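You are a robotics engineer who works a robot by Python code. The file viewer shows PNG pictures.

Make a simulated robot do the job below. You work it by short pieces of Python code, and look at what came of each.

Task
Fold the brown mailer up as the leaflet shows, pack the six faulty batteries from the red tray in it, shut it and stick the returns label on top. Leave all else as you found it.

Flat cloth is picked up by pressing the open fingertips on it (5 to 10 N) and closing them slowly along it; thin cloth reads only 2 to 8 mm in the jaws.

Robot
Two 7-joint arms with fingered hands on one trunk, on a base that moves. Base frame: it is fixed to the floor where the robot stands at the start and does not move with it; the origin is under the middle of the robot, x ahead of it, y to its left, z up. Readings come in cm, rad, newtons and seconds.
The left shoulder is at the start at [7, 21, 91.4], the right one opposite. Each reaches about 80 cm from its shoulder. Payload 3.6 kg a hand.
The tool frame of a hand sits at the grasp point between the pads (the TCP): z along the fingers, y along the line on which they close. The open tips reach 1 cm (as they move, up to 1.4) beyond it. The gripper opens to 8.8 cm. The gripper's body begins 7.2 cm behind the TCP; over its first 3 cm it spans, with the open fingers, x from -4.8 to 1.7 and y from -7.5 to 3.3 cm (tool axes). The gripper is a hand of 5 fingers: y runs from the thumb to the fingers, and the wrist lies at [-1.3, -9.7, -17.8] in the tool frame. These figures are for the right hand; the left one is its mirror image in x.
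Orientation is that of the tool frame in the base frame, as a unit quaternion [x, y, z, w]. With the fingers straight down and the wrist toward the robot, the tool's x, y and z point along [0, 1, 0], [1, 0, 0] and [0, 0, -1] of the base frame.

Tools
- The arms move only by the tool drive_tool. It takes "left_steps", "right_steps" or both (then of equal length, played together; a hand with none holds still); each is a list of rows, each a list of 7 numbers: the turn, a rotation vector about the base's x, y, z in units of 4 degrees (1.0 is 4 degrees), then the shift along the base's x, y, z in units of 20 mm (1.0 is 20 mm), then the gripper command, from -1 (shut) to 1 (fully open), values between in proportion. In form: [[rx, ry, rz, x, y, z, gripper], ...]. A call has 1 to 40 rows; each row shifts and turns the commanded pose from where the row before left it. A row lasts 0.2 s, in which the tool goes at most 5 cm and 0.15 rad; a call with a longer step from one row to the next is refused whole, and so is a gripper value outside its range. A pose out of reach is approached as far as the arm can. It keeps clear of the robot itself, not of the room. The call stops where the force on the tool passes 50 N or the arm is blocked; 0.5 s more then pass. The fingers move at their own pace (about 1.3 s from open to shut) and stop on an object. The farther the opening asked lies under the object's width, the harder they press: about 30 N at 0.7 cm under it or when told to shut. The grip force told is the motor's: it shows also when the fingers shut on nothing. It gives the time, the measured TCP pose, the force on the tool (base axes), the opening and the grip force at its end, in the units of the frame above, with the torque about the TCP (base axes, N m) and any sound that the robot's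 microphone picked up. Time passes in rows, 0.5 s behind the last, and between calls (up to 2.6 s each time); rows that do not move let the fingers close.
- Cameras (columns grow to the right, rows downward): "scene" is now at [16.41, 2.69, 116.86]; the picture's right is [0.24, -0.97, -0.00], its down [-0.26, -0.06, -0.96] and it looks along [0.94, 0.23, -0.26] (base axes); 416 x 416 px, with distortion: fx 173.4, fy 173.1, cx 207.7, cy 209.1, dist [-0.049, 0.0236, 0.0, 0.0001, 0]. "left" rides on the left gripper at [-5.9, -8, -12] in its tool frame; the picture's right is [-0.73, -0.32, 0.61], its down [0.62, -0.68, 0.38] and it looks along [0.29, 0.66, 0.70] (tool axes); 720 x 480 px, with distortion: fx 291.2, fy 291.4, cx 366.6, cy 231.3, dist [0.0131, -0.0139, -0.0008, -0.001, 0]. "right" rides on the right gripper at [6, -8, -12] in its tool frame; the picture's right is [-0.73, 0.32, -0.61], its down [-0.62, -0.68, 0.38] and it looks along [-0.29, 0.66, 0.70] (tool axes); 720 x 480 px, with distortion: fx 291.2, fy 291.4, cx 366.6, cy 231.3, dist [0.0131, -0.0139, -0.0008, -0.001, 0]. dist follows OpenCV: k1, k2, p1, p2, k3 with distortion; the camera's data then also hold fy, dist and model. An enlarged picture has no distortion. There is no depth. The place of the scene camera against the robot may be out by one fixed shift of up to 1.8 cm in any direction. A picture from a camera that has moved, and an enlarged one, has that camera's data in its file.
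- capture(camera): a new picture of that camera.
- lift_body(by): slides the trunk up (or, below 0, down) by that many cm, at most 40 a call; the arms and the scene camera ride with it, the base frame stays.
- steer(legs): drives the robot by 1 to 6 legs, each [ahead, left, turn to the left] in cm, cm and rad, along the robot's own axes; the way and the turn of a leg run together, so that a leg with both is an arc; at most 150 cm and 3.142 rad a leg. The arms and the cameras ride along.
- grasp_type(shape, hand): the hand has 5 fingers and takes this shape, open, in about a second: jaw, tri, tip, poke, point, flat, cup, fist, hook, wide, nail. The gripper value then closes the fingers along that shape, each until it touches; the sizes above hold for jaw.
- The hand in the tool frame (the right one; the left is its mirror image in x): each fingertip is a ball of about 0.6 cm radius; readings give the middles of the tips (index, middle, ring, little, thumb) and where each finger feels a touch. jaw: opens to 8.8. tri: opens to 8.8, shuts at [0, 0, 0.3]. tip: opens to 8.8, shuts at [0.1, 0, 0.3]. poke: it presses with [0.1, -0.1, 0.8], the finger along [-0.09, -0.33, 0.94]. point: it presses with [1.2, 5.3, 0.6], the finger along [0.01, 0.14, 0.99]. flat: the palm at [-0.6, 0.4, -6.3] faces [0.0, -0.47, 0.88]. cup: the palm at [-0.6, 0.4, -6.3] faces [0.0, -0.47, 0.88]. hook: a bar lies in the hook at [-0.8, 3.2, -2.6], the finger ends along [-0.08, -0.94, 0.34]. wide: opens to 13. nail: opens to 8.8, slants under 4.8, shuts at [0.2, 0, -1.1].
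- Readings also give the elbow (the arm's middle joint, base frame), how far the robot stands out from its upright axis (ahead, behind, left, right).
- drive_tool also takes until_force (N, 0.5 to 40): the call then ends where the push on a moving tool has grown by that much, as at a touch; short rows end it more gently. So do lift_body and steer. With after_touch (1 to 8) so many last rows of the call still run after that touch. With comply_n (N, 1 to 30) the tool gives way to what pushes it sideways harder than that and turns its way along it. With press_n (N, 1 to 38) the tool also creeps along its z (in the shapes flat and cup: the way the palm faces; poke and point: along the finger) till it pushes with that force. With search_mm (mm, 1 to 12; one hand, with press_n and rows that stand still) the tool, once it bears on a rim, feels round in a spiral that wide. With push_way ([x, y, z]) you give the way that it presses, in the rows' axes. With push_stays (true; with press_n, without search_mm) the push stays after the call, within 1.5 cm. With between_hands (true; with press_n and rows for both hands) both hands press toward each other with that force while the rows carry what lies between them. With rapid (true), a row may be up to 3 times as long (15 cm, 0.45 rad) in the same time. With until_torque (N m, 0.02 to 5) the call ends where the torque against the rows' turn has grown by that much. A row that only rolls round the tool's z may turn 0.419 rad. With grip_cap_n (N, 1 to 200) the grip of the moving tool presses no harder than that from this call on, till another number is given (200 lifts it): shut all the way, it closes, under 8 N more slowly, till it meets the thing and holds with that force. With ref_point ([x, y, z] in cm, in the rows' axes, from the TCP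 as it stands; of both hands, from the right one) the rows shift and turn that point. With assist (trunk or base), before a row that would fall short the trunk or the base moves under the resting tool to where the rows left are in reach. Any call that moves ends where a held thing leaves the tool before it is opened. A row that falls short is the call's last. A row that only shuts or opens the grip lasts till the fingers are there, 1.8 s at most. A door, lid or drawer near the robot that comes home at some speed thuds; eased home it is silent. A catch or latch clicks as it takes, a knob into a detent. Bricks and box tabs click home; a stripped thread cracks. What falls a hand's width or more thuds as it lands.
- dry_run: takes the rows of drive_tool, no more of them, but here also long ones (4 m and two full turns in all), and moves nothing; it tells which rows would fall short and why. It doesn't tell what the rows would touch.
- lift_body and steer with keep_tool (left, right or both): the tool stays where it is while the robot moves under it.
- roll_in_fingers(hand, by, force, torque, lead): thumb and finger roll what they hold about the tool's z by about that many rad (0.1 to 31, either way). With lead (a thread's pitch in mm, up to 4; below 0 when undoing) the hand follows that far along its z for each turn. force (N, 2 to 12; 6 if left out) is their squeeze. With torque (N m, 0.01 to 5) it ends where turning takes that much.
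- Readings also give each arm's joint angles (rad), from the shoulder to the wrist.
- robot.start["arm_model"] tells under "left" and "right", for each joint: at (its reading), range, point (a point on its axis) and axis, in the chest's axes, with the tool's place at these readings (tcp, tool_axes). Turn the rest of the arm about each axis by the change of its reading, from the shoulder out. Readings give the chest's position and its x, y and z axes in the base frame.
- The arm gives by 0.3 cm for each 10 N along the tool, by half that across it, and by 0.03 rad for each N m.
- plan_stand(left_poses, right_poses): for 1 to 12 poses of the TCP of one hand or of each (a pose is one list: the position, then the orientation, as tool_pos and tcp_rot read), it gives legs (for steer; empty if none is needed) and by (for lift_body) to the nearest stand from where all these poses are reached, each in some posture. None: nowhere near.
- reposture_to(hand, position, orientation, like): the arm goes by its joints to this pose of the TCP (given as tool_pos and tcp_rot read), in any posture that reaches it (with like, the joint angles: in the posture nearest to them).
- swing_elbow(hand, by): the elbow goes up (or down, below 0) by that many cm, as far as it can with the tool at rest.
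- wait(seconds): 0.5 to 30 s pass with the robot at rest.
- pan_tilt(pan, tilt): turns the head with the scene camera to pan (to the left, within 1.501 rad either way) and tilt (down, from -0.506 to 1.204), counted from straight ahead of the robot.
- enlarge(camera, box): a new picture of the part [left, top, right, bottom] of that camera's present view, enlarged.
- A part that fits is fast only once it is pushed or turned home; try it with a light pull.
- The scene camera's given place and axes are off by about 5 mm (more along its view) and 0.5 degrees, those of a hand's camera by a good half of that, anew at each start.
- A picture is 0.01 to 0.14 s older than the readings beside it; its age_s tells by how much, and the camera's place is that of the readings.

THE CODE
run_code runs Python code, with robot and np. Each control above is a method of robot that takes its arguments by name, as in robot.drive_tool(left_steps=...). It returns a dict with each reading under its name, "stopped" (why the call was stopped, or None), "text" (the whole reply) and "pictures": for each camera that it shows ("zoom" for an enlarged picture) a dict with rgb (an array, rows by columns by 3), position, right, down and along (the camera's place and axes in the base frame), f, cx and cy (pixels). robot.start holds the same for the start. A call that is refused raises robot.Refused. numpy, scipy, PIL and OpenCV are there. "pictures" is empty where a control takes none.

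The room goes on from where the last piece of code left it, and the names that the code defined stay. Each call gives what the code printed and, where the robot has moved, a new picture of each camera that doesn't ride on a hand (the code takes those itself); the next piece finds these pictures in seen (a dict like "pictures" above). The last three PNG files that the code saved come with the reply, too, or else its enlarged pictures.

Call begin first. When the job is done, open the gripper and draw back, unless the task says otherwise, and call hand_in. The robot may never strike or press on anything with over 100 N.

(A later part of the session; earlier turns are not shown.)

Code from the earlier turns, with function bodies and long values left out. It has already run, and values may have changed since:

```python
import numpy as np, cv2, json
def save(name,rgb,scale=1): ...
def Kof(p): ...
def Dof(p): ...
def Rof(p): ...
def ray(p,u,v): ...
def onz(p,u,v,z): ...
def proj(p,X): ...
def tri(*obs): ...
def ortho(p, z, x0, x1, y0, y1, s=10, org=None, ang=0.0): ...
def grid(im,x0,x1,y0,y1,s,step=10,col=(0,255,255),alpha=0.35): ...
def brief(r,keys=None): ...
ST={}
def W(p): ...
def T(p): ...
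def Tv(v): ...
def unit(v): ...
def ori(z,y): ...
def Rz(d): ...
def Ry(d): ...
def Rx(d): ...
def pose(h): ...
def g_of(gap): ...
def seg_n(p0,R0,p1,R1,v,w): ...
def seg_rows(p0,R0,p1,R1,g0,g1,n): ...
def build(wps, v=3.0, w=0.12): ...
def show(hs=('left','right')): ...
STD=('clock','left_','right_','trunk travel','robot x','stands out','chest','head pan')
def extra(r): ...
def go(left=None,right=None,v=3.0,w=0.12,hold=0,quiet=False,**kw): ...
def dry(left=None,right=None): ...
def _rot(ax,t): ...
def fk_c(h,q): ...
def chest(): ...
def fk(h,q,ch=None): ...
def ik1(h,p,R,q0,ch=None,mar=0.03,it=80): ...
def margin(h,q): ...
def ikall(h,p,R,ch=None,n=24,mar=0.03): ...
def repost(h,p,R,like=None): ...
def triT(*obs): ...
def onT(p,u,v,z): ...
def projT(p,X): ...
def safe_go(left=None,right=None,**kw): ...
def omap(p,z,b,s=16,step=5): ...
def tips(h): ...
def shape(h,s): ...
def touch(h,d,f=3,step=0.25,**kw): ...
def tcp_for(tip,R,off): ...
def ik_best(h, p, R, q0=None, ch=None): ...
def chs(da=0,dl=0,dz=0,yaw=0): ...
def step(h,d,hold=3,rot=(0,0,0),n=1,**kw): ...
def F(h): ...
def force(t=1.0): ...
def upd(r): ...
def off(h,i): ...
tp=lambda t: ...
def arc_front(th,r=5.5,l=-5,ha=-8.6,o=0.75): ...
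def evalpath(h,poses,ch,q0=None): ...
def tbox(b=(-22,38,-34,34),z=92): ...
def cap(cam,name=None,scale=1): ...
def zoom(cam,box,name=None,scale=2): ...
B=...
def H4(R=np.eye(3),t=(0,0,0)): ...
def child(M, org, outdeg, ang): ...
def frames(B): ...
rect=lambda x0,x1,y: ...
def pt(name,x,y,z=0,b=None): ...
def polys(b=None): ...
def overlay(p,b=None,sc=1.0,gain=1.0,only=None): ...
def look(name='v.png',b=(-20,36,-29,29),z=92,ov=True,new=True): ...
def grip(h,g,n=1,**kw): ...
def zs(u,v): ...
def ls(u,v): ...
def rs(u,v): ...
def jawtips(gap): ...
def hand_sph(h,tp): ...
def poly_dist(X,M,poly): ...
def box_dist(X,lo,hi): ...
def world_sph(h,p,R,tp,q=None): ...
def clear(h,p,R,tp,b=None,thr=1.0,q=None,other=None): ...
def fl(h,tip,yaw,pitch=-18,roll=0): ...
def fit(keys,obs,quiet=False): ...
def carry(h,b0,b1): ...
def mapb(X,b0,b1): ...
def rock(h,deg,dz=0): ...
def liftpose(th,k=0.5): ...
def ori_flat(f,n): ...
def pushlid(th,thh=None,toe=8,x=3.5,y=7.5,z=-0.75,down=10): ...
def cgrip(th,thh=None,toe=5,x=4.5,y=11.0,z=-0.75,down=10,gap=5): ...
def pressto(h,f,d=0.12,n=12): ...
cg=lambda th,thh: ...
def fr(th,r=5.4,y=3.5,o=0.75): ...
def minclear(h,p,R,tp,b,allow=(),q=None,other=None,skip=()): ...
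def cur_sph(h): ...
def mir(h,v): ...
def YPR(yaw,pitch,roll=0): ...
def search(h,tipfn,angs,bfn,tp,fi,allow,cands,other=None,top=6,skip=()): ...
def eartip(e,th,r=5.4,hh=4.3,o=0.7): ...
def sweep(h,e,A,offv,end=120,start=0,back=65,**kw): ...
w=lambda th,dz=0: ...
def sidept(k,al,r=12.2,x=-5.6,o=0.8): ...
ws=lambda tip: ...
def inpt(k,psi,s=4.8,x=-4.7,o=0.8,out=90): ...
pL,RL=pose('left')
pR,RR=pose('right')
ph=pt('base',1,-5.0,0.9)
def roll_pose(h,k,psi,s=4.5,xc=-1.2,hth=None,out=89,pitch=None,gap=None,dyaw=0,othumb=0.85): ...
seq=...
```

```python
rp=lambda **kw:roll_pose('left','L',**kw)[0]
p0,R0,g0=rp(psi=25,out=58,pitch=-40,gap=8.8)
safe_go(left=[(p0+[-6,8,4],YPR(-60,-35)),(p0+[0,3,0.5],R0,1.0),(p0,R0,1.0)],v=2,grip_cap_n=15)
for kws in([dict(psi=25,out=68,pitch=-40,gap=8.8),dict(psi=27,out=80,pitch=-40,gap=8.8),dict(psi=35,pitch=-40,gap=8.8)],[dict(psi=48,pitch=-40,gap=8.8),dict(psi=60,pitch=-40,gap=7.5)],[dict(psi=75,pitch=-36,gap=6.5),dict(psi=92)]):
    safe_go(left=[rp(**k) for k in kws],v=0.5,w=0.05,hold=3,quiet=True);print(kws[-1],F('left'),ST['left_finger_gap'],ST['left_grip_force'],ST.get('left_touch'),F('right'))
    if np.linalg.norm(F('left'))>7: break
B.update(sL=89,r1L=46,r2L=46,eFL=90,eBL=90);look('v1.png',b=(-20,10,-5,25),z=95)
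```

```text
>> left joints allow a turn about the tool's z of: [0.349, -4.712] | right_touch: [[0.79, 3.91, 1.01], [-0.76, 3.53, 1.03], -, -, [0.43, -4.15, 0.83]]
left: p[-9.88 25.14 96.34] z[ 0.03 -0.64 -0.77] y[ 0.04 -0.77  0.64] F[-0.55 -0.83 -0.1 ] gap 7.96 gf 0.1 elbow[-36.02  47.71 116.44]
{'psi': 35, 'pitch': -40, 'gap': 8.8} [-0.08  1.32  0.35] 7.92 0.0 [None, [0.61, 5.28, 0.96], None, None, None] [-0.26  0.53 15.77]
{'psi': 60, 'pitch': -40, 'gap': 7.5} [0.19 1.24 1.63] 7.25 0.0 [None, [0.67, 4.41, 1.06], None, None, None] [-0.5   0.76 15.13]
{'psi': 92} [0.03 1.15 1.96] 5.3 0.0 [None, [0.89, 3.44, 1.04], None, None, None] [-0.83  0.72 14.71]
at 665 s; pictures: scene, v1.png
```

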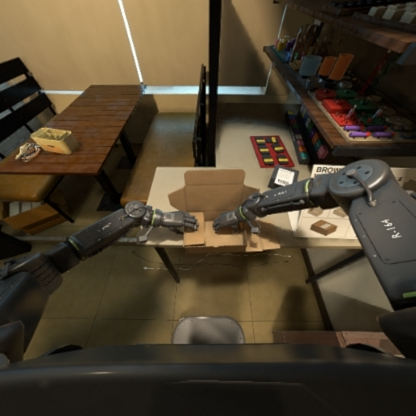

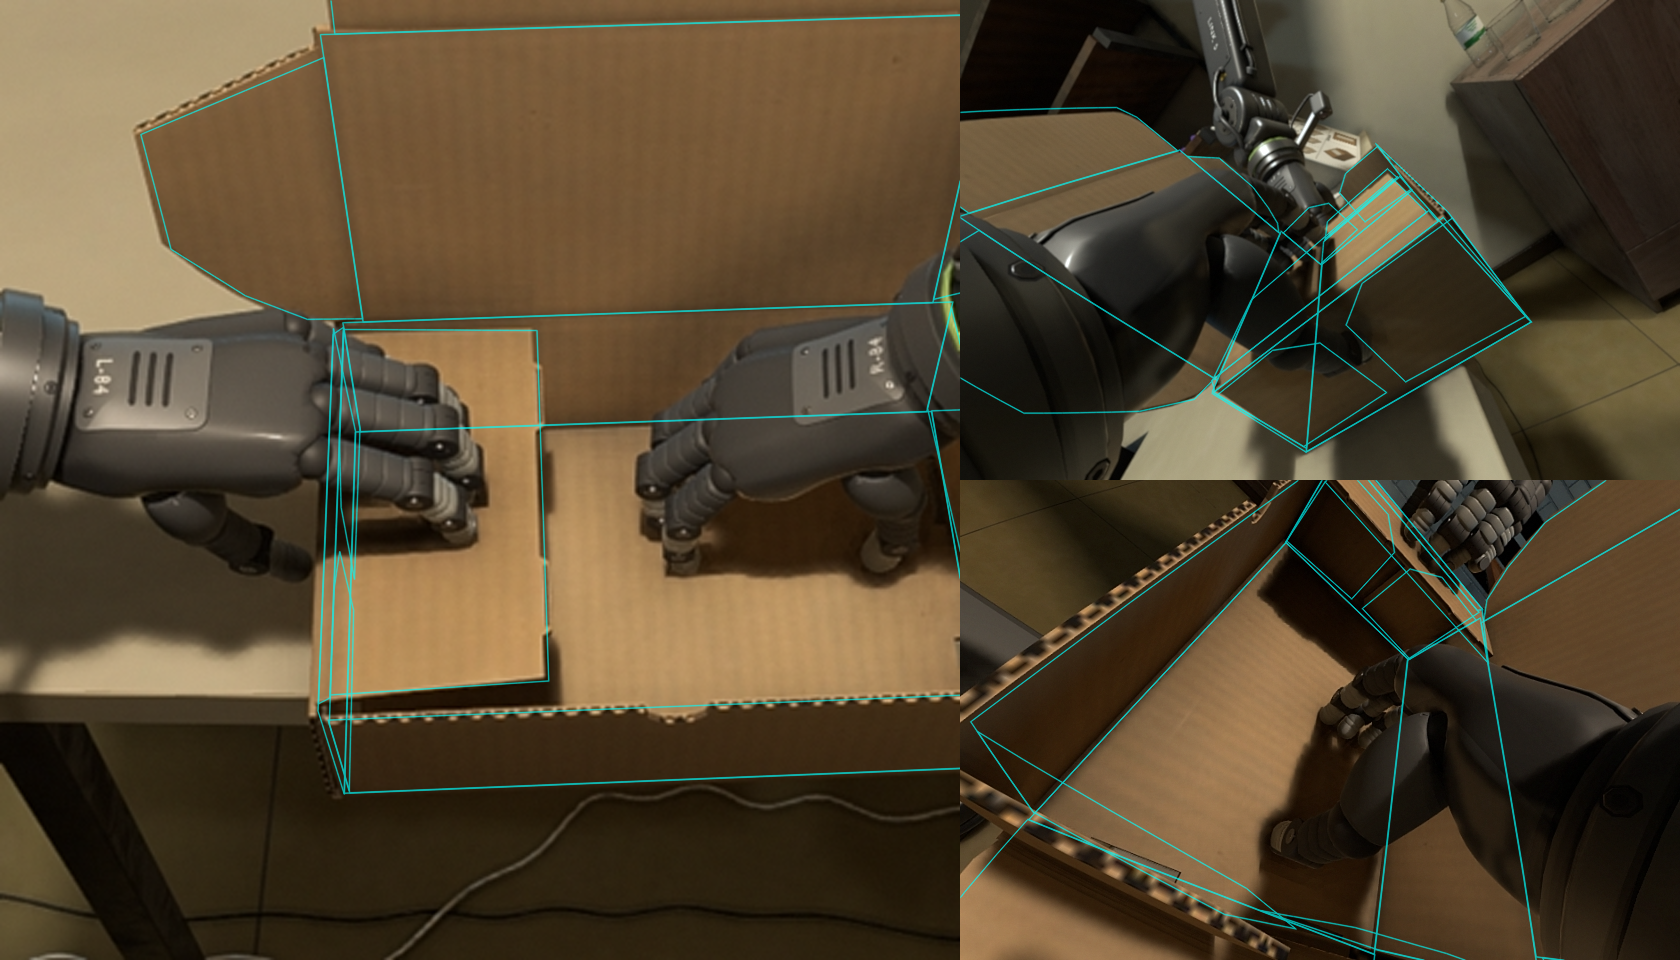

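```python
for kws in([dict(psi=106),dict(psi=120)],[dict(psi=132),dict(psi=144)],[dict(psi=158)]):
    safe_go(left=[rp(out=88,**k) for k in kws],v=0.35,w=0.04,hold=3,quiet=True);extra({'text':'\n'.join(l for l in ST['text'].split('\n') if 'sound' in l or 'click' in l)});print(kws[-1],F('left'),ST['left_finger_gap'],ST['left_grip_force'],ST.get('left_touch'),F('right'))
    if np.linalg.norm(F('left'))>8: break
B.update(sL=88,r1L=79,r2L=79);look('v1.png',b=(-20,10,-5,25),z=95)
```

```text
{'psi': 120} [ 0.29 -0.79  1.59] 4.66 0.1 [[-0.47, 2.53, 0.71], [1.2, 2.86, 0.96], None, None, None] [-0.63  0.79 14.97]
{'psi': 144} [-1.18 -0.41  2.97] 2.92 1.2 [[-0.63, 1.8, 0.56], [0.92, 1.81, 0.64], None, None, [-0.01, -1.49, 0.33]] [-0.22  1.08 14.71]
{'psi': 158} [ 0.34 -0.74  1.08] 2.3 1.5 [[-0.45, 1.3, 0.4], None, None, None, [-0.02, -1.08, 0.24]] [-0.81  1.   15.31]
at 671 s; pictures: scene, v1.png
```

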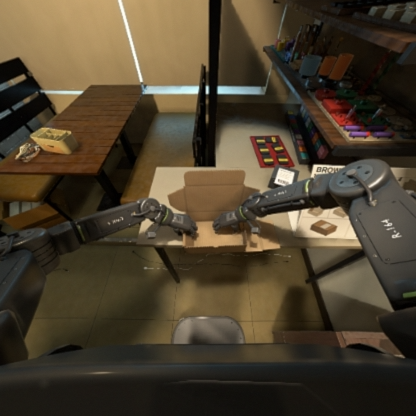

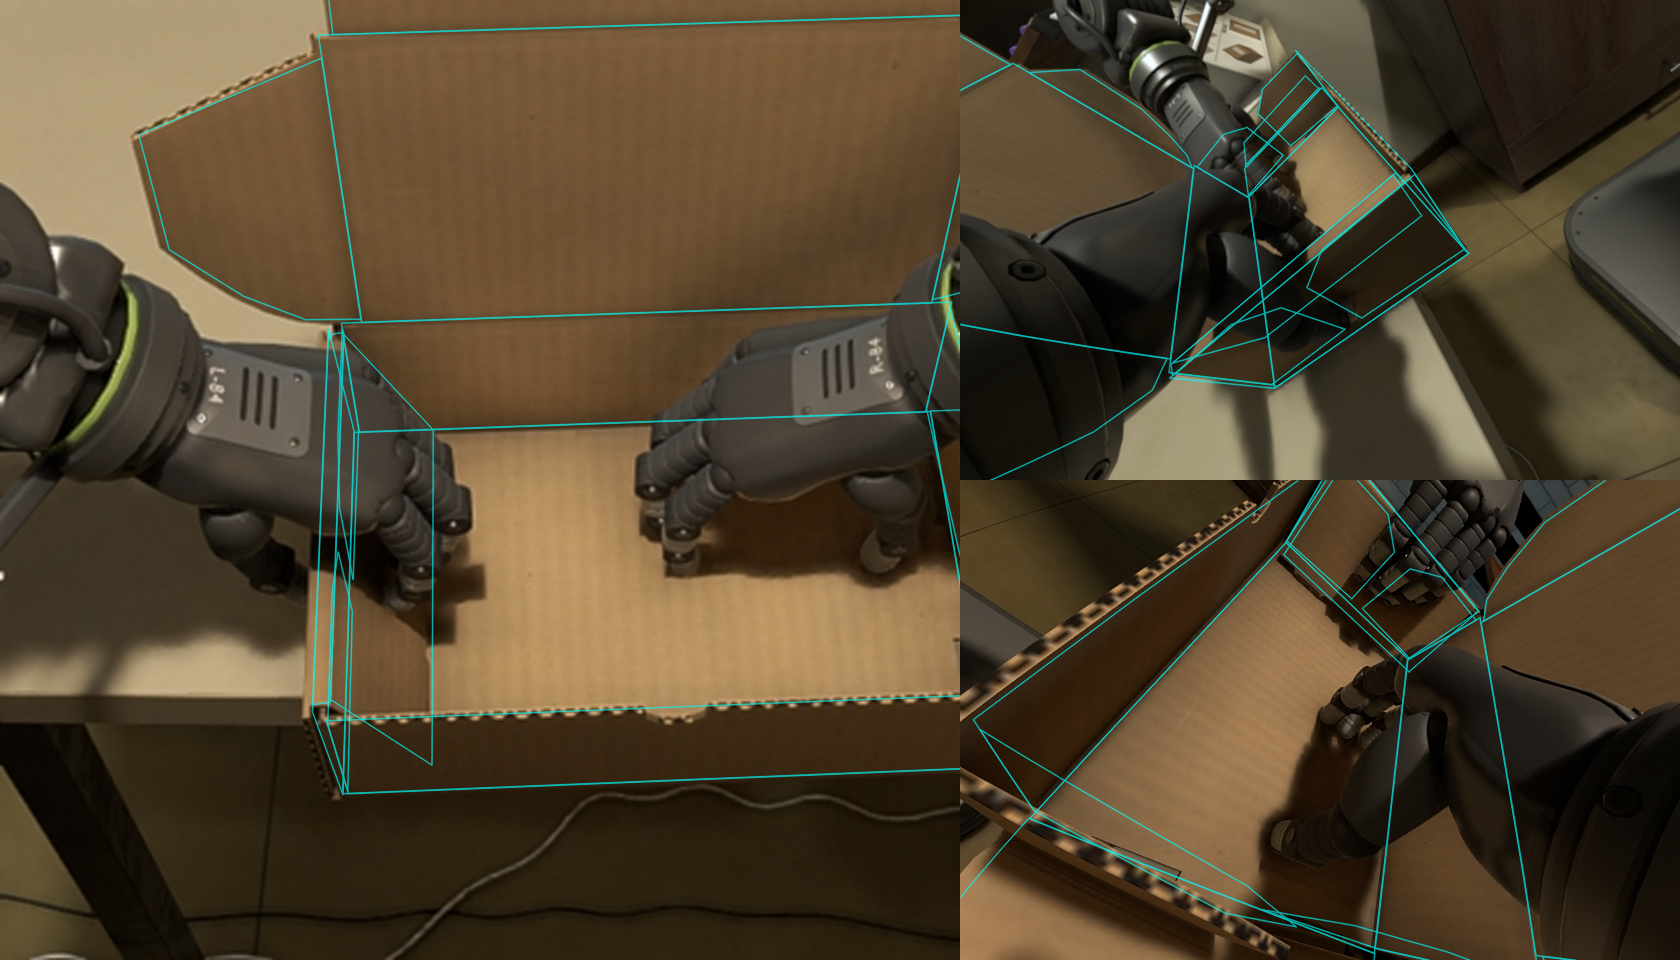

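```python
def snd():
    t=[l for l in ST['text'].split('\n') if l.strip() and not l.startswith(STD) and 'joints allow' not in l]
    if t: print('   SND',t)
for kw in(dict(psi=168),dict(psi=180,gap=0.9),dict(psi=180,gap=0.0)):
    p,R,g=rp(out=88,**kw)
    if kw.get('gap')==0: p=pose('left')[0]
    safe_go(left=(p,R,g),v=0.25,w=0.03,hold=4,quiet=True);snd();print(kw,F('left'),ST['left_finger_gap'],ST['left_grip_force'],ST.get('left_touch'),F('right'))
    if np.linalg.norm(F('left'))>10: break
B.update(sL=89,r1L=90,r2L=90);look('v1.png',b=(-20,10,-5,25),z=95,ov=False)
```

```text
{'psi': 168} [ 0.61 -2.64  5.58] 2.12 9.2 [[-0.47, 1.28, 0.42], [0.86, 1.32, 0.4], [2.31, 1.14, 0.2], None, [-0.04, -0.92, 0.25]] [-0.46  1.66 14.99]
{'psi': 180, 'gap': 0.9} [  1.96 -10.91  17.39] 2.03 14.8 [[-0.43, 1.46, 0.38], [0.99, 1.52, 0.41], [2.29, 1.34, 0.11], [3.64, 1.08, -0.87], [-0.02, -0.7, 0.09]] [-0.29  2.96 16.09]
at 675 s; pictures: scene, v1.png
```

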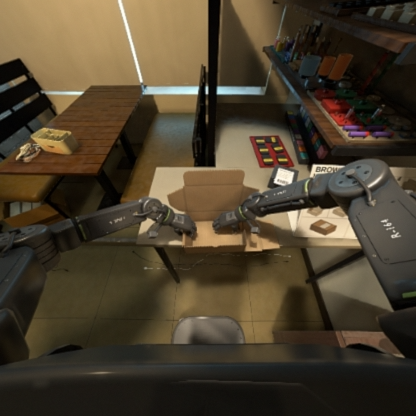

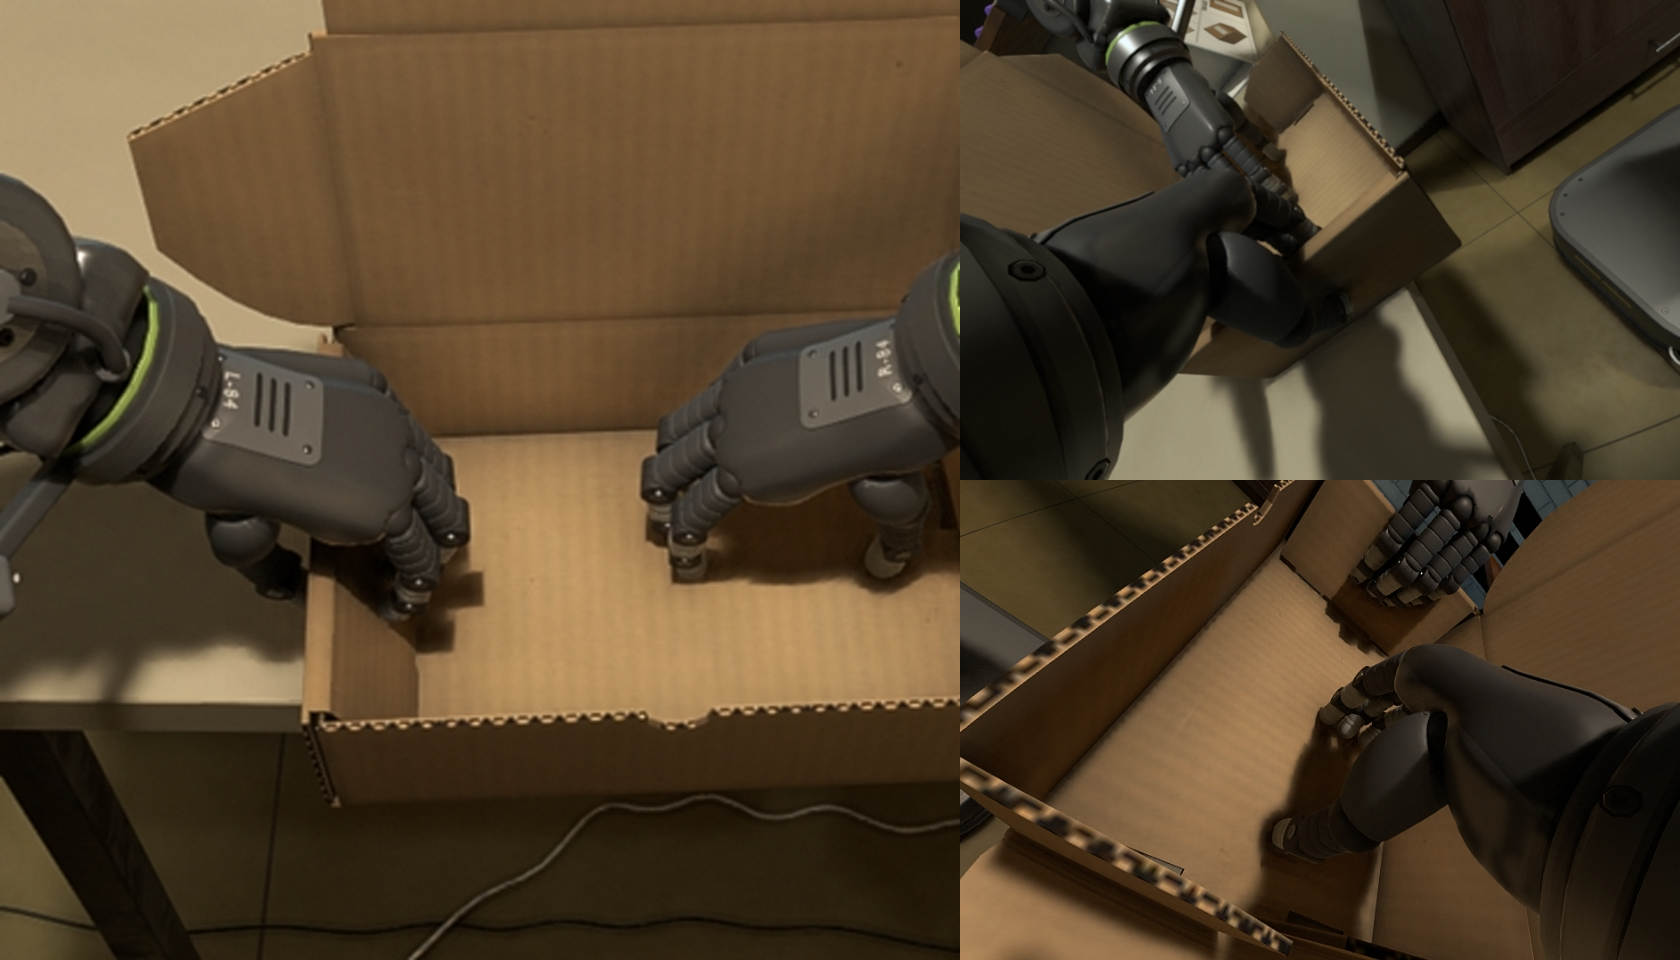

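```python
step('left',[0,-0.35,0.5],hold=4);print(F('left'),ST['left_finger_gap'],ST['left_grip_force']);snd()
zoom('right',[300,0,540,200],'z1.png',1.8)
p=cap('scene');c=projT(p,[pt('base',0,10,3)])[0];zoom('scene',[c[0]-30,c[1]-30,c[0]+30,c[1]+30],'z2.png',2.3)
```

```text
[ 3.65 -6.55  7.55] 2.0 15.5
at 676 s; pictures: scene, z1.png, z2.png
```

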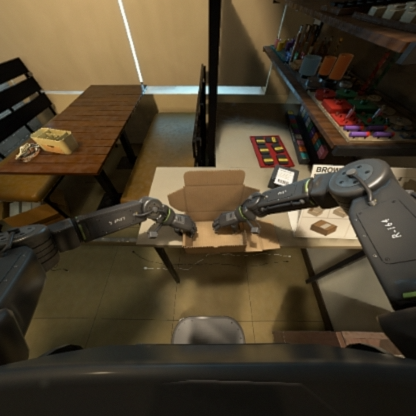

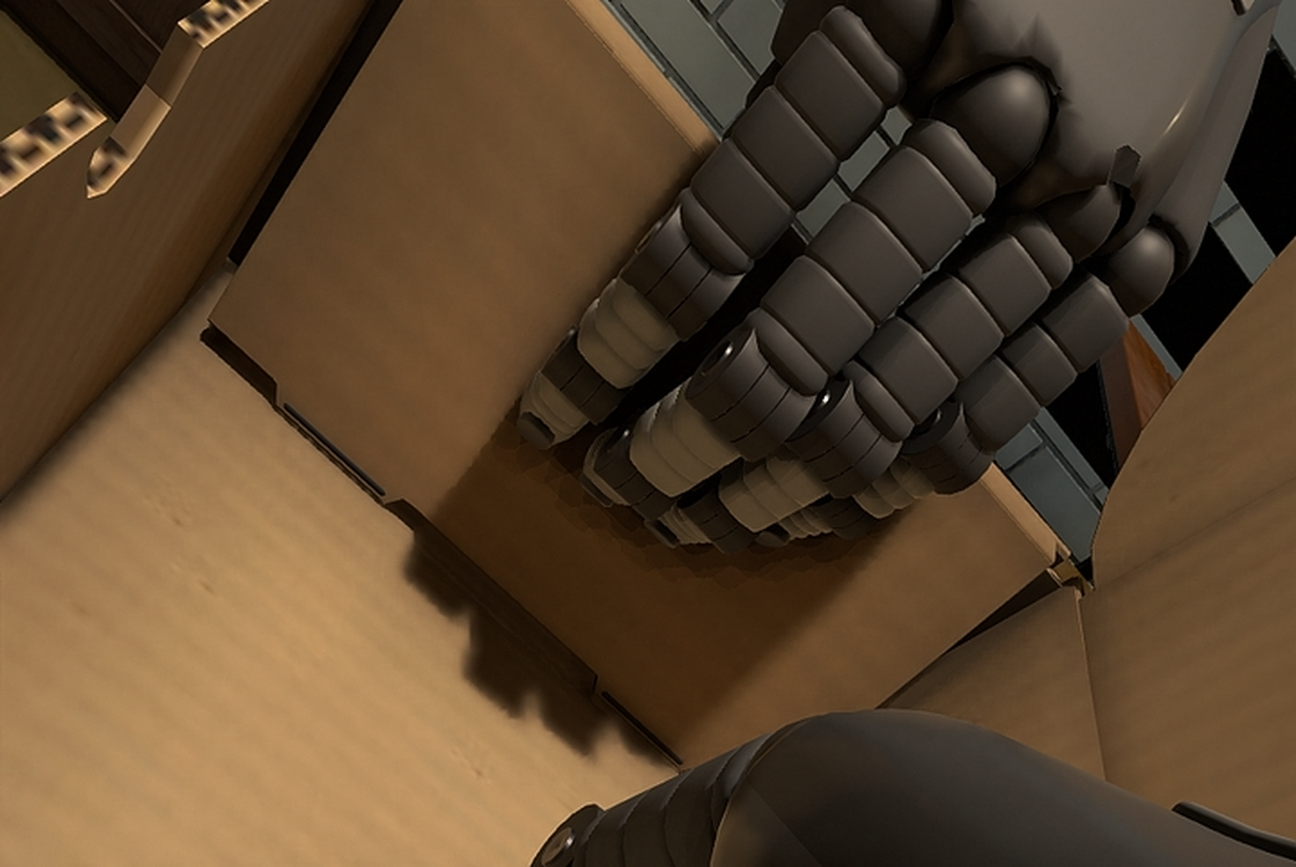

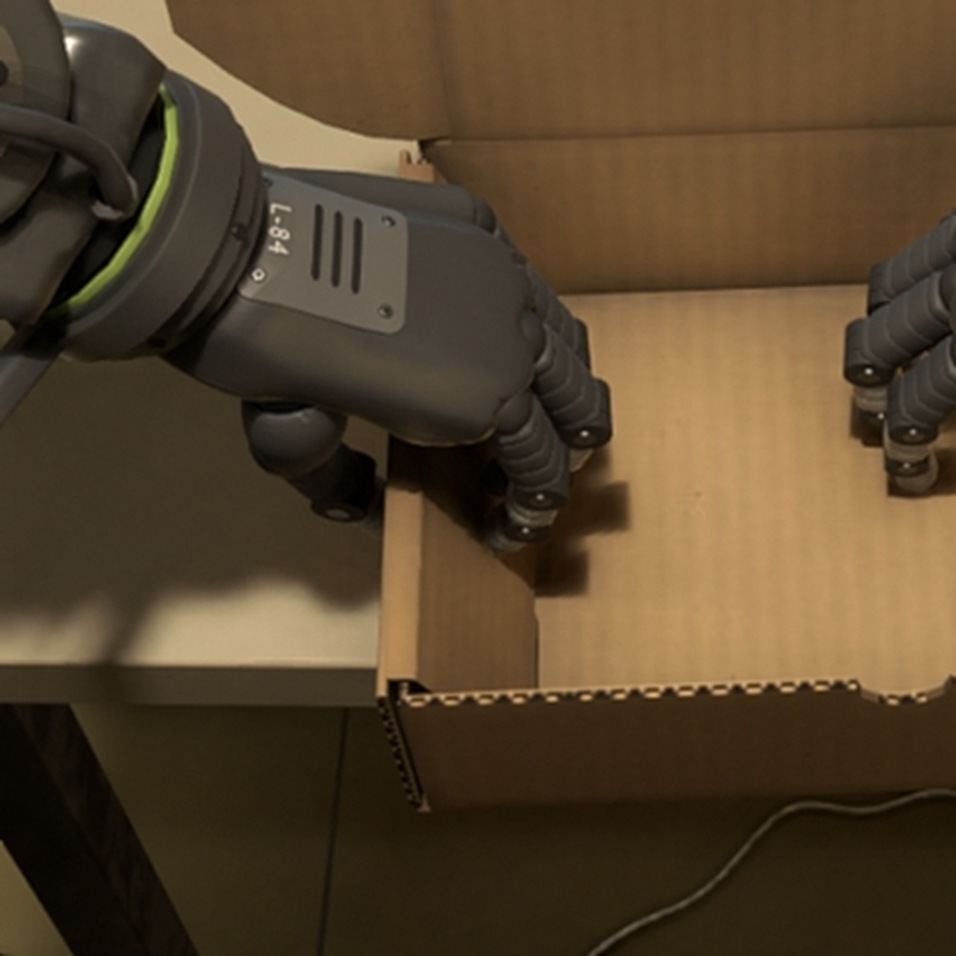

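```python
for i in range(7):
    f=F('left')
    d=np.clip(np.array([f[0]*0.02,f[1]*0.03,(f[2]+2.5)*0.04]),-0.25,0.25)
    step('left',d,hold=4);print(d,F('left'),ST['left_finger_gap'],ST['left_grip_force'],pose('left')[0],F('right'));snd()
    if ST['left_finger_gap']<1.2 or F('left')[2]<-2: break
zoom('right',[300,0,540,200],'z1.png',1.5)
```

```text
[ 0.07 -0.2   0.25] [ 2.52 -4.16  1.29] 1.97 15.2 [-9.57 15.24 92.07] [-1.36  2.68 15.52]
[ 0.05 -0.12  0.15] [ 0.67 -2.31  0.15] 1.9 15.2 [-9.47 15.26 91.8 ] [-1.48  2.46 16.19]
[ 0.01 -0.07  0.11] [-0.53  0.16 -1.05] 1.79 14.7 [-9.28 15.16 92.04] [-1.6   0.9  16.21]
[-0.01  0.    0.06] [ 0.11 -1.55 -1.82] 1.79 14.7 [-9.28 15.17 92.04] [-2.54  0.34 16.67]
[ 0.   -0.05  0.03] [-0.6   0.35 -1.79] 1.8 15.0 [-9.27 15.15 92.07] [-1.72  0.11 17.17]
[-0.01  0.01  0.03] [-0.62  0.84 -1.57] 1.8 14.7 [-9.26 15.15 92.08] [-2.09 -0.12 17.7 ]
[-0.01  0.03  0.04] [-0.14 -0.66 -2.61] 1.8 15.0 [-9.32 15.11 92.21] [-1.51 -0.7  17.21]
at 686 s; pictures: scene, z1.png
```

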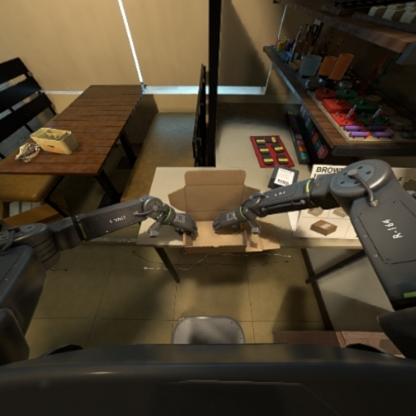

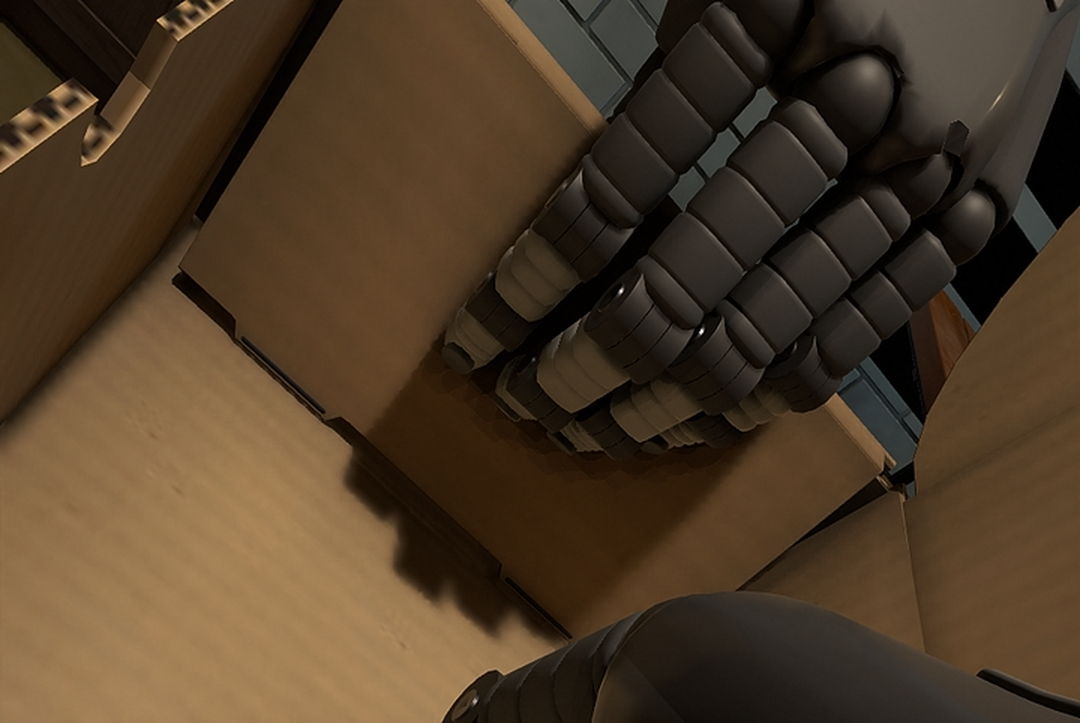

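```python
r=grip('left',-1.0,n=4,grip_cap_n=25);snd()
print(force(0.6),ST['left_finger_gap'],ST['left_grip_force'],tips('left'))
zoom('right',[300,0,540,200],'z1.png',1.5)
p=cap('scene');c=projT(p,[pt('base',0,10,3)])[0];zoom('scene',[c[0]-30,c[1]-30,c[0]+30,c[1]+30],'z2.png',2.3)
```

```text
>> left joints allow a turn about the tool's z of: [6.109, -0.349] | left_touch: [[-0.61, 1.12, 0.35], [0.68, 1.13, 0.29], [2.39, 1.03, 0.1], [3.62, 0.88, -0.89], [0.0, -0.86, 0.1]] | right_touch: [-, [-0.72, 3.55, 1.0], -, -, [0.3, -4.04, 0.96]]
left: p[-9.29 15.17 92.21] z[-0.01 -0.01 -1.  ] y[ 0.06 -1.    0.01] F[-0.14  0.69 -1.7 ] gap 1.52 gf 24.4 elbow[-28.    44.43 120.57]
(array([-1.27,  0.78, -1.62]), array([-1.89, -0.34, 17.23])) 1.48 25.1 [[-9.83 13.71 91.85]
 [-8.48 13.71 91.98]
 [-7.05 13.73 92.19]
 [-5.83 14.08 93.22]
 [-9.52 16.19 92.05]]
at 688 s; pictures: scene, z1.png, z2.png
```

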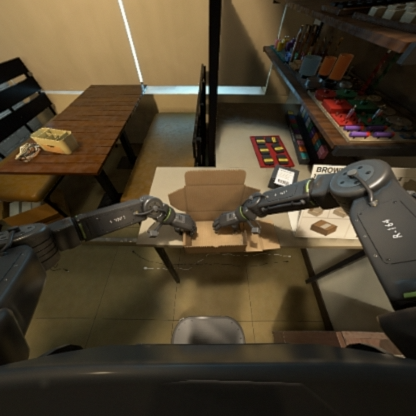

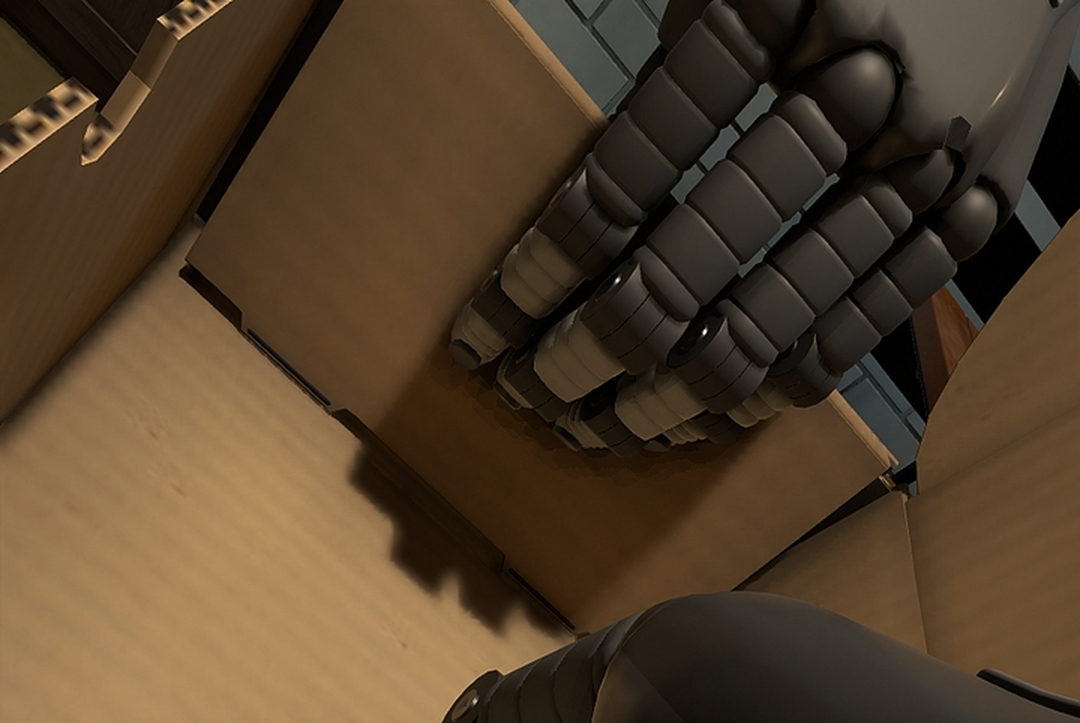

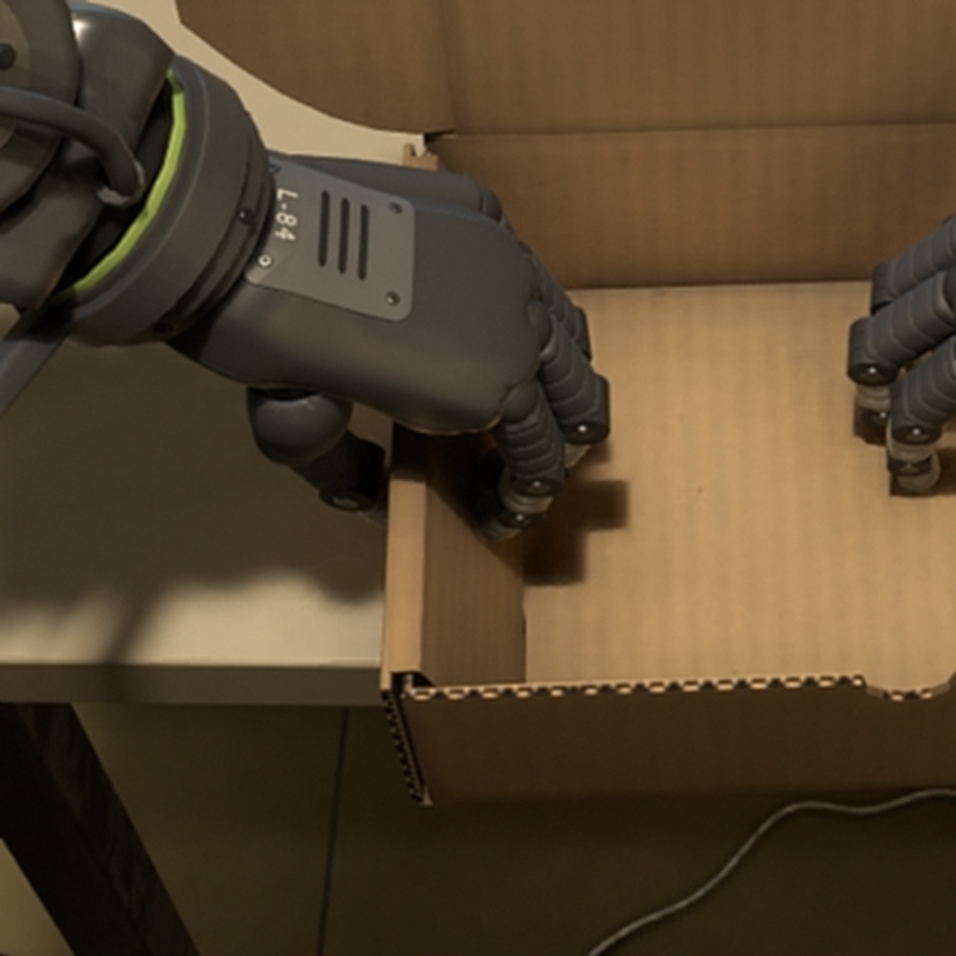

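```python
grip('left',g_of(2.6),n=3,grip_cap_n=25)
p,R=pose('left')
go(left=(p+[0,-0.35,-1.9],R),v=0.25,hold=3);print(F('left'))
grip('left',-1.0,n=4,grip_cap_n=15);snd()
def relax(h,target=(0,0,-1.5),n=4,k=(0.02,0.03,0.035)):
    for i in range(n):
        f=F(h)-np.array(target)
        if np.abs(f).max()<1.2: break
        step(h,np.clip(f*np.array(k),-0.25,0.25),hold=4);snd()
    print('relaxed',F(h),ST[h+'_finger_gap'],ST[h+'_grip_force'],pose(h)[0])
force(0.6);relax('left')
zoom('right',[300,0,540,200],'z1.png',1.5)
```

```text
>> left joints allow a turn about the tool's z of: [4.887, -0.349] | left_touch: [[-0.4, 1.54, 0.5], -, -, -, -] | right_touch: [-, [-0.72, 3.51, 1.0], -, -, [0.41, -4.05, 0.91]]
left: p[-9.52 15.1  92.23] z[-0.   -0.01 -1.  ] y[ 0.06 -1.    0.01] F[ 0.94 -1.15  0.9 ] gap 2.74 gf 0.1 elbow[-28.    44.43 120.57]
  >> left joints allow a turn about the tool's z of: [4.887, -0.349] | left_touch: [[-0.29, 1.7, 0.37], [0.62, 1.71, 0.47], [2.43, 1.51, 0.19], -, -] | right_touch: [-, [-0.71, 3.52, 1.02], -, -, [0.36, -4.14, 0.92]]
left: p[-9.34 14.96 90.38] z[-0.   -0.01 -1.  ] y[ 0.06 -1.    0.01] F[-0.32 -1.49  0.6 ] gap 2.89 gf 6.5 elbow[-27.94  43.53 119.57]
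[ 0.05 -1.19  1.49]
  >> left joints allow a turn about the tool's z of: [4.887, -0.349] | left_touch: [[-0.41, 1.42, 0.39], [0.99, 1.38, 0.35], [2.31, 1.35, 0.09], -, [0.03, -1.04, 0.22]] | right_touch: [-, -, -, -, [0.27, -4.2, 0.92]]
left: p[-9.37 15.07 90.22] z[-0.01 -0.01 -1.  ] y[ 0.06 -1.    0.01] F[0.06 1.93 1.2 ] gap 2.16 gf 15.0 elbow[-27.94  43.53 119.57]
relaxed [-0.28  2.2  -2.3 ] 2.06 15.0 [-9.4  15.02 90.25]
at 700 s; pictures: scene, z1.png
```

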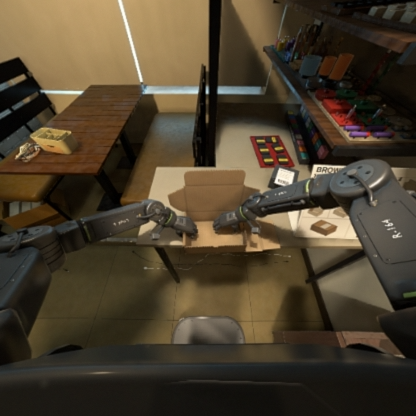

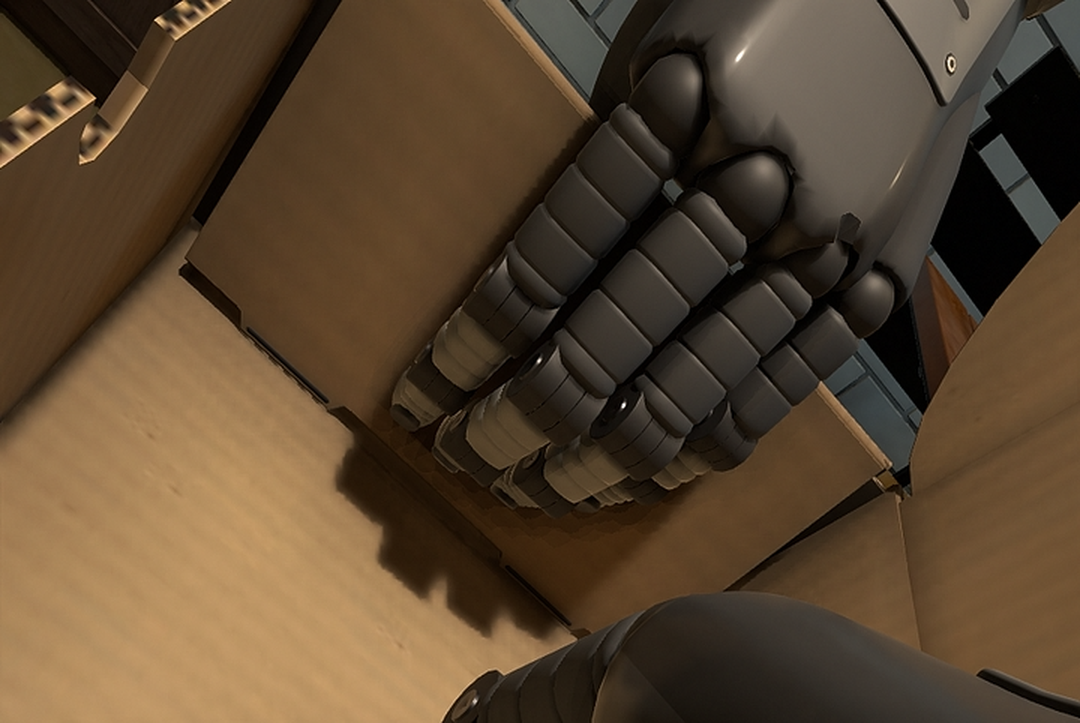

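```python
grip('left',-1.0,n=4,grip_cap_n=28);snd()
if ST['left_finger_gap']>1.1:
    for i in range(3):
        step('left',[0,0,0],rot=(-3,0,0),n=2,hold=4);snd();print(F('left'),ST['left_finger_gap'],ST['left_grip_force'],Tv(ST['left_wrist_torque']),pose('left')[1].as_matrix()[:,1])
        if ST['left_finger_gap']<1.1: break
zoom('right',[300,0,540,200],'z1.png',1.5)
```

```text
>> left joints allow a turn about the tool's z of: [4.887, -0.349] | left_touch: [[-0.78, 0.59, 0.22], [0.92, 0.65, 0.17], [2.23, 0.63, -0.1], -, [-0.16, -0.29, 0.05]] | right_touch: [-, [-0.64, 3.61, 1.04], -, -, [0.35, -4.19, 0.92]]
left: p[-9.39 15.21 90.14] z[-0.01 -0.01 -1.  ] y[ 0.06 -1.    0.01] F[ 1.05  4.51 -1.8 ] gap 1.24 gf 27.4 elbow[-28.11  43.76 119.4 ]
[-0.53  4.11 -2.32] 1.19 28.0 [ 0.05  0.01 -0.05] [ 0.05 -1.    0.06]
[-1.51  3.35 -1.98] 1.2 27.7 [ 0.08  0.06 -0.1 ] [ 0.05 -0.99  0.11]
[-2.63  2.7   0.  ] 1.2 28.0 [ 0.09  0.01 -0.14] [ 0.04 -0.99  0.16]
at 706 s; pictures: scene, z1.png
```

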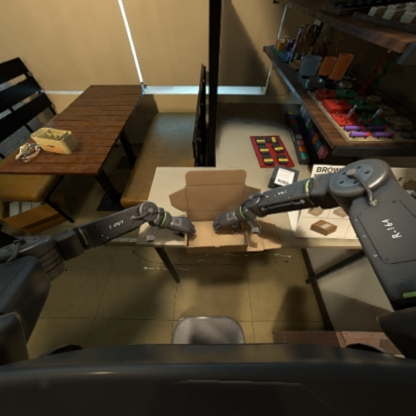

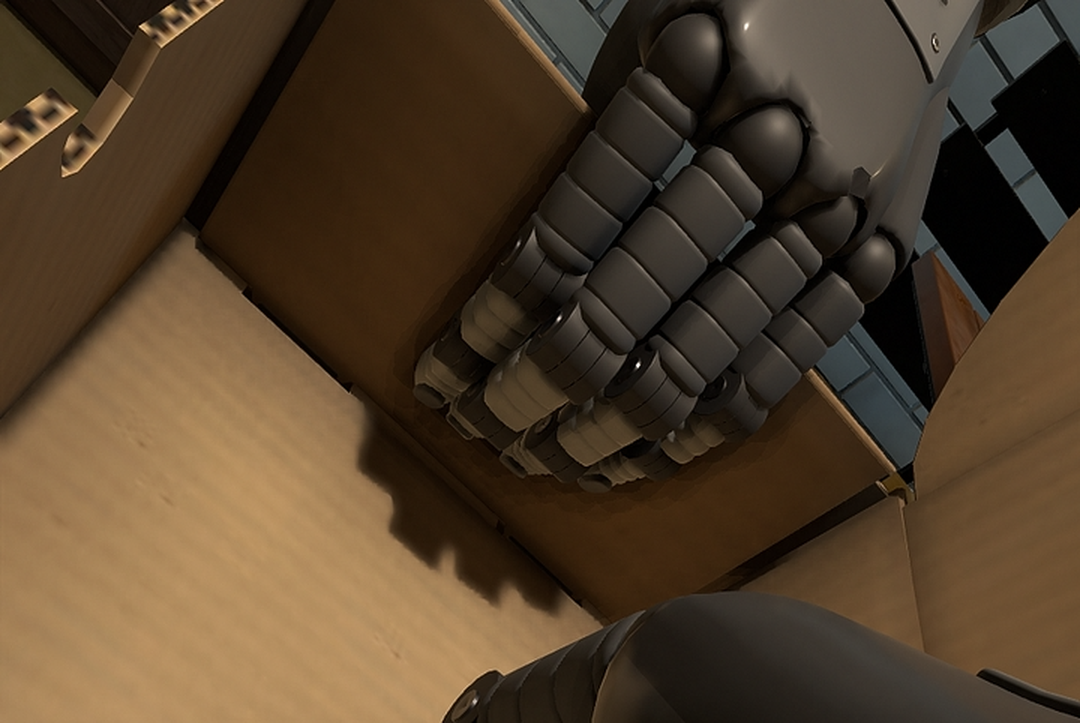

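```python
print([k for k in ST if 'sound' in k or 'hear' in k])
step('left',[0,0,0],rot=(8,0,0),n=3,hold=2);snd()
r=grip('left',g_of(4),n=3,grip_cap_n=28);print(r['text'][-600:])
p,R=pose('left');safe_go(left=[(p+[0,0,8],R),(p+[-3,6,12],YPR(-80,-15))],v=1.5,quiet=True);snd()
zoom('right',[300,0,540,200],'z1.png',1.5)
look('v1.png',b=(-20,10,-5,25),z=95,ov=False)
```

```text
[]
  >> left joints allow a turn about the tool's z of: [4.887, -0.524] | heard: click, click | right_touch: [-, [-0.7, 3.56, 0.98], -, -, [0.29, -4.12, 0.95]]
left: p[-9.38 15.01 90.16] z[ 0.   -0.03 -1.  ] y[ 0.05 -1.    0.03] F[ 0.03  0.22 -0.2 ] gap 4.03 gf 0.0 elbow[-28.58  43.83 119.32]
67, -0.06], [-3.67, 3.79, -1.12], [-0.02, -3.68, 0.28]]
right_touch: [-, [-0.7, 3.56, 0.98], -, -, [0.29, -4.12, 0.95]]
right_joint angles: [1.464, 0.349, -2.447, 1.299, -0.079, 0.375, 1.346]
right_elbow: [104.78, -27.61, 129.51]
left joints allow a turn about the tool's z of: [4.887, -0.524]
trunk travel left (down, up): [-88.4, 5.6]
robot x, y, heading: [65.13, -52.22, 1.242]
stands out: [54.8, 26.7, 44.9, 37.4]
chest position: [65.04, -51.62, 134.91]
chest axes: [[0.3245, 0.9459, -0.0014], [-0.9459, 0.3245, -0.0004], [0.0001, 0.0015, 1.0]]
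head pan, tilt: [-0.002, 0.948]
heard: click, click
at 712 s; pictures: scene, z1.png, v1.png
```

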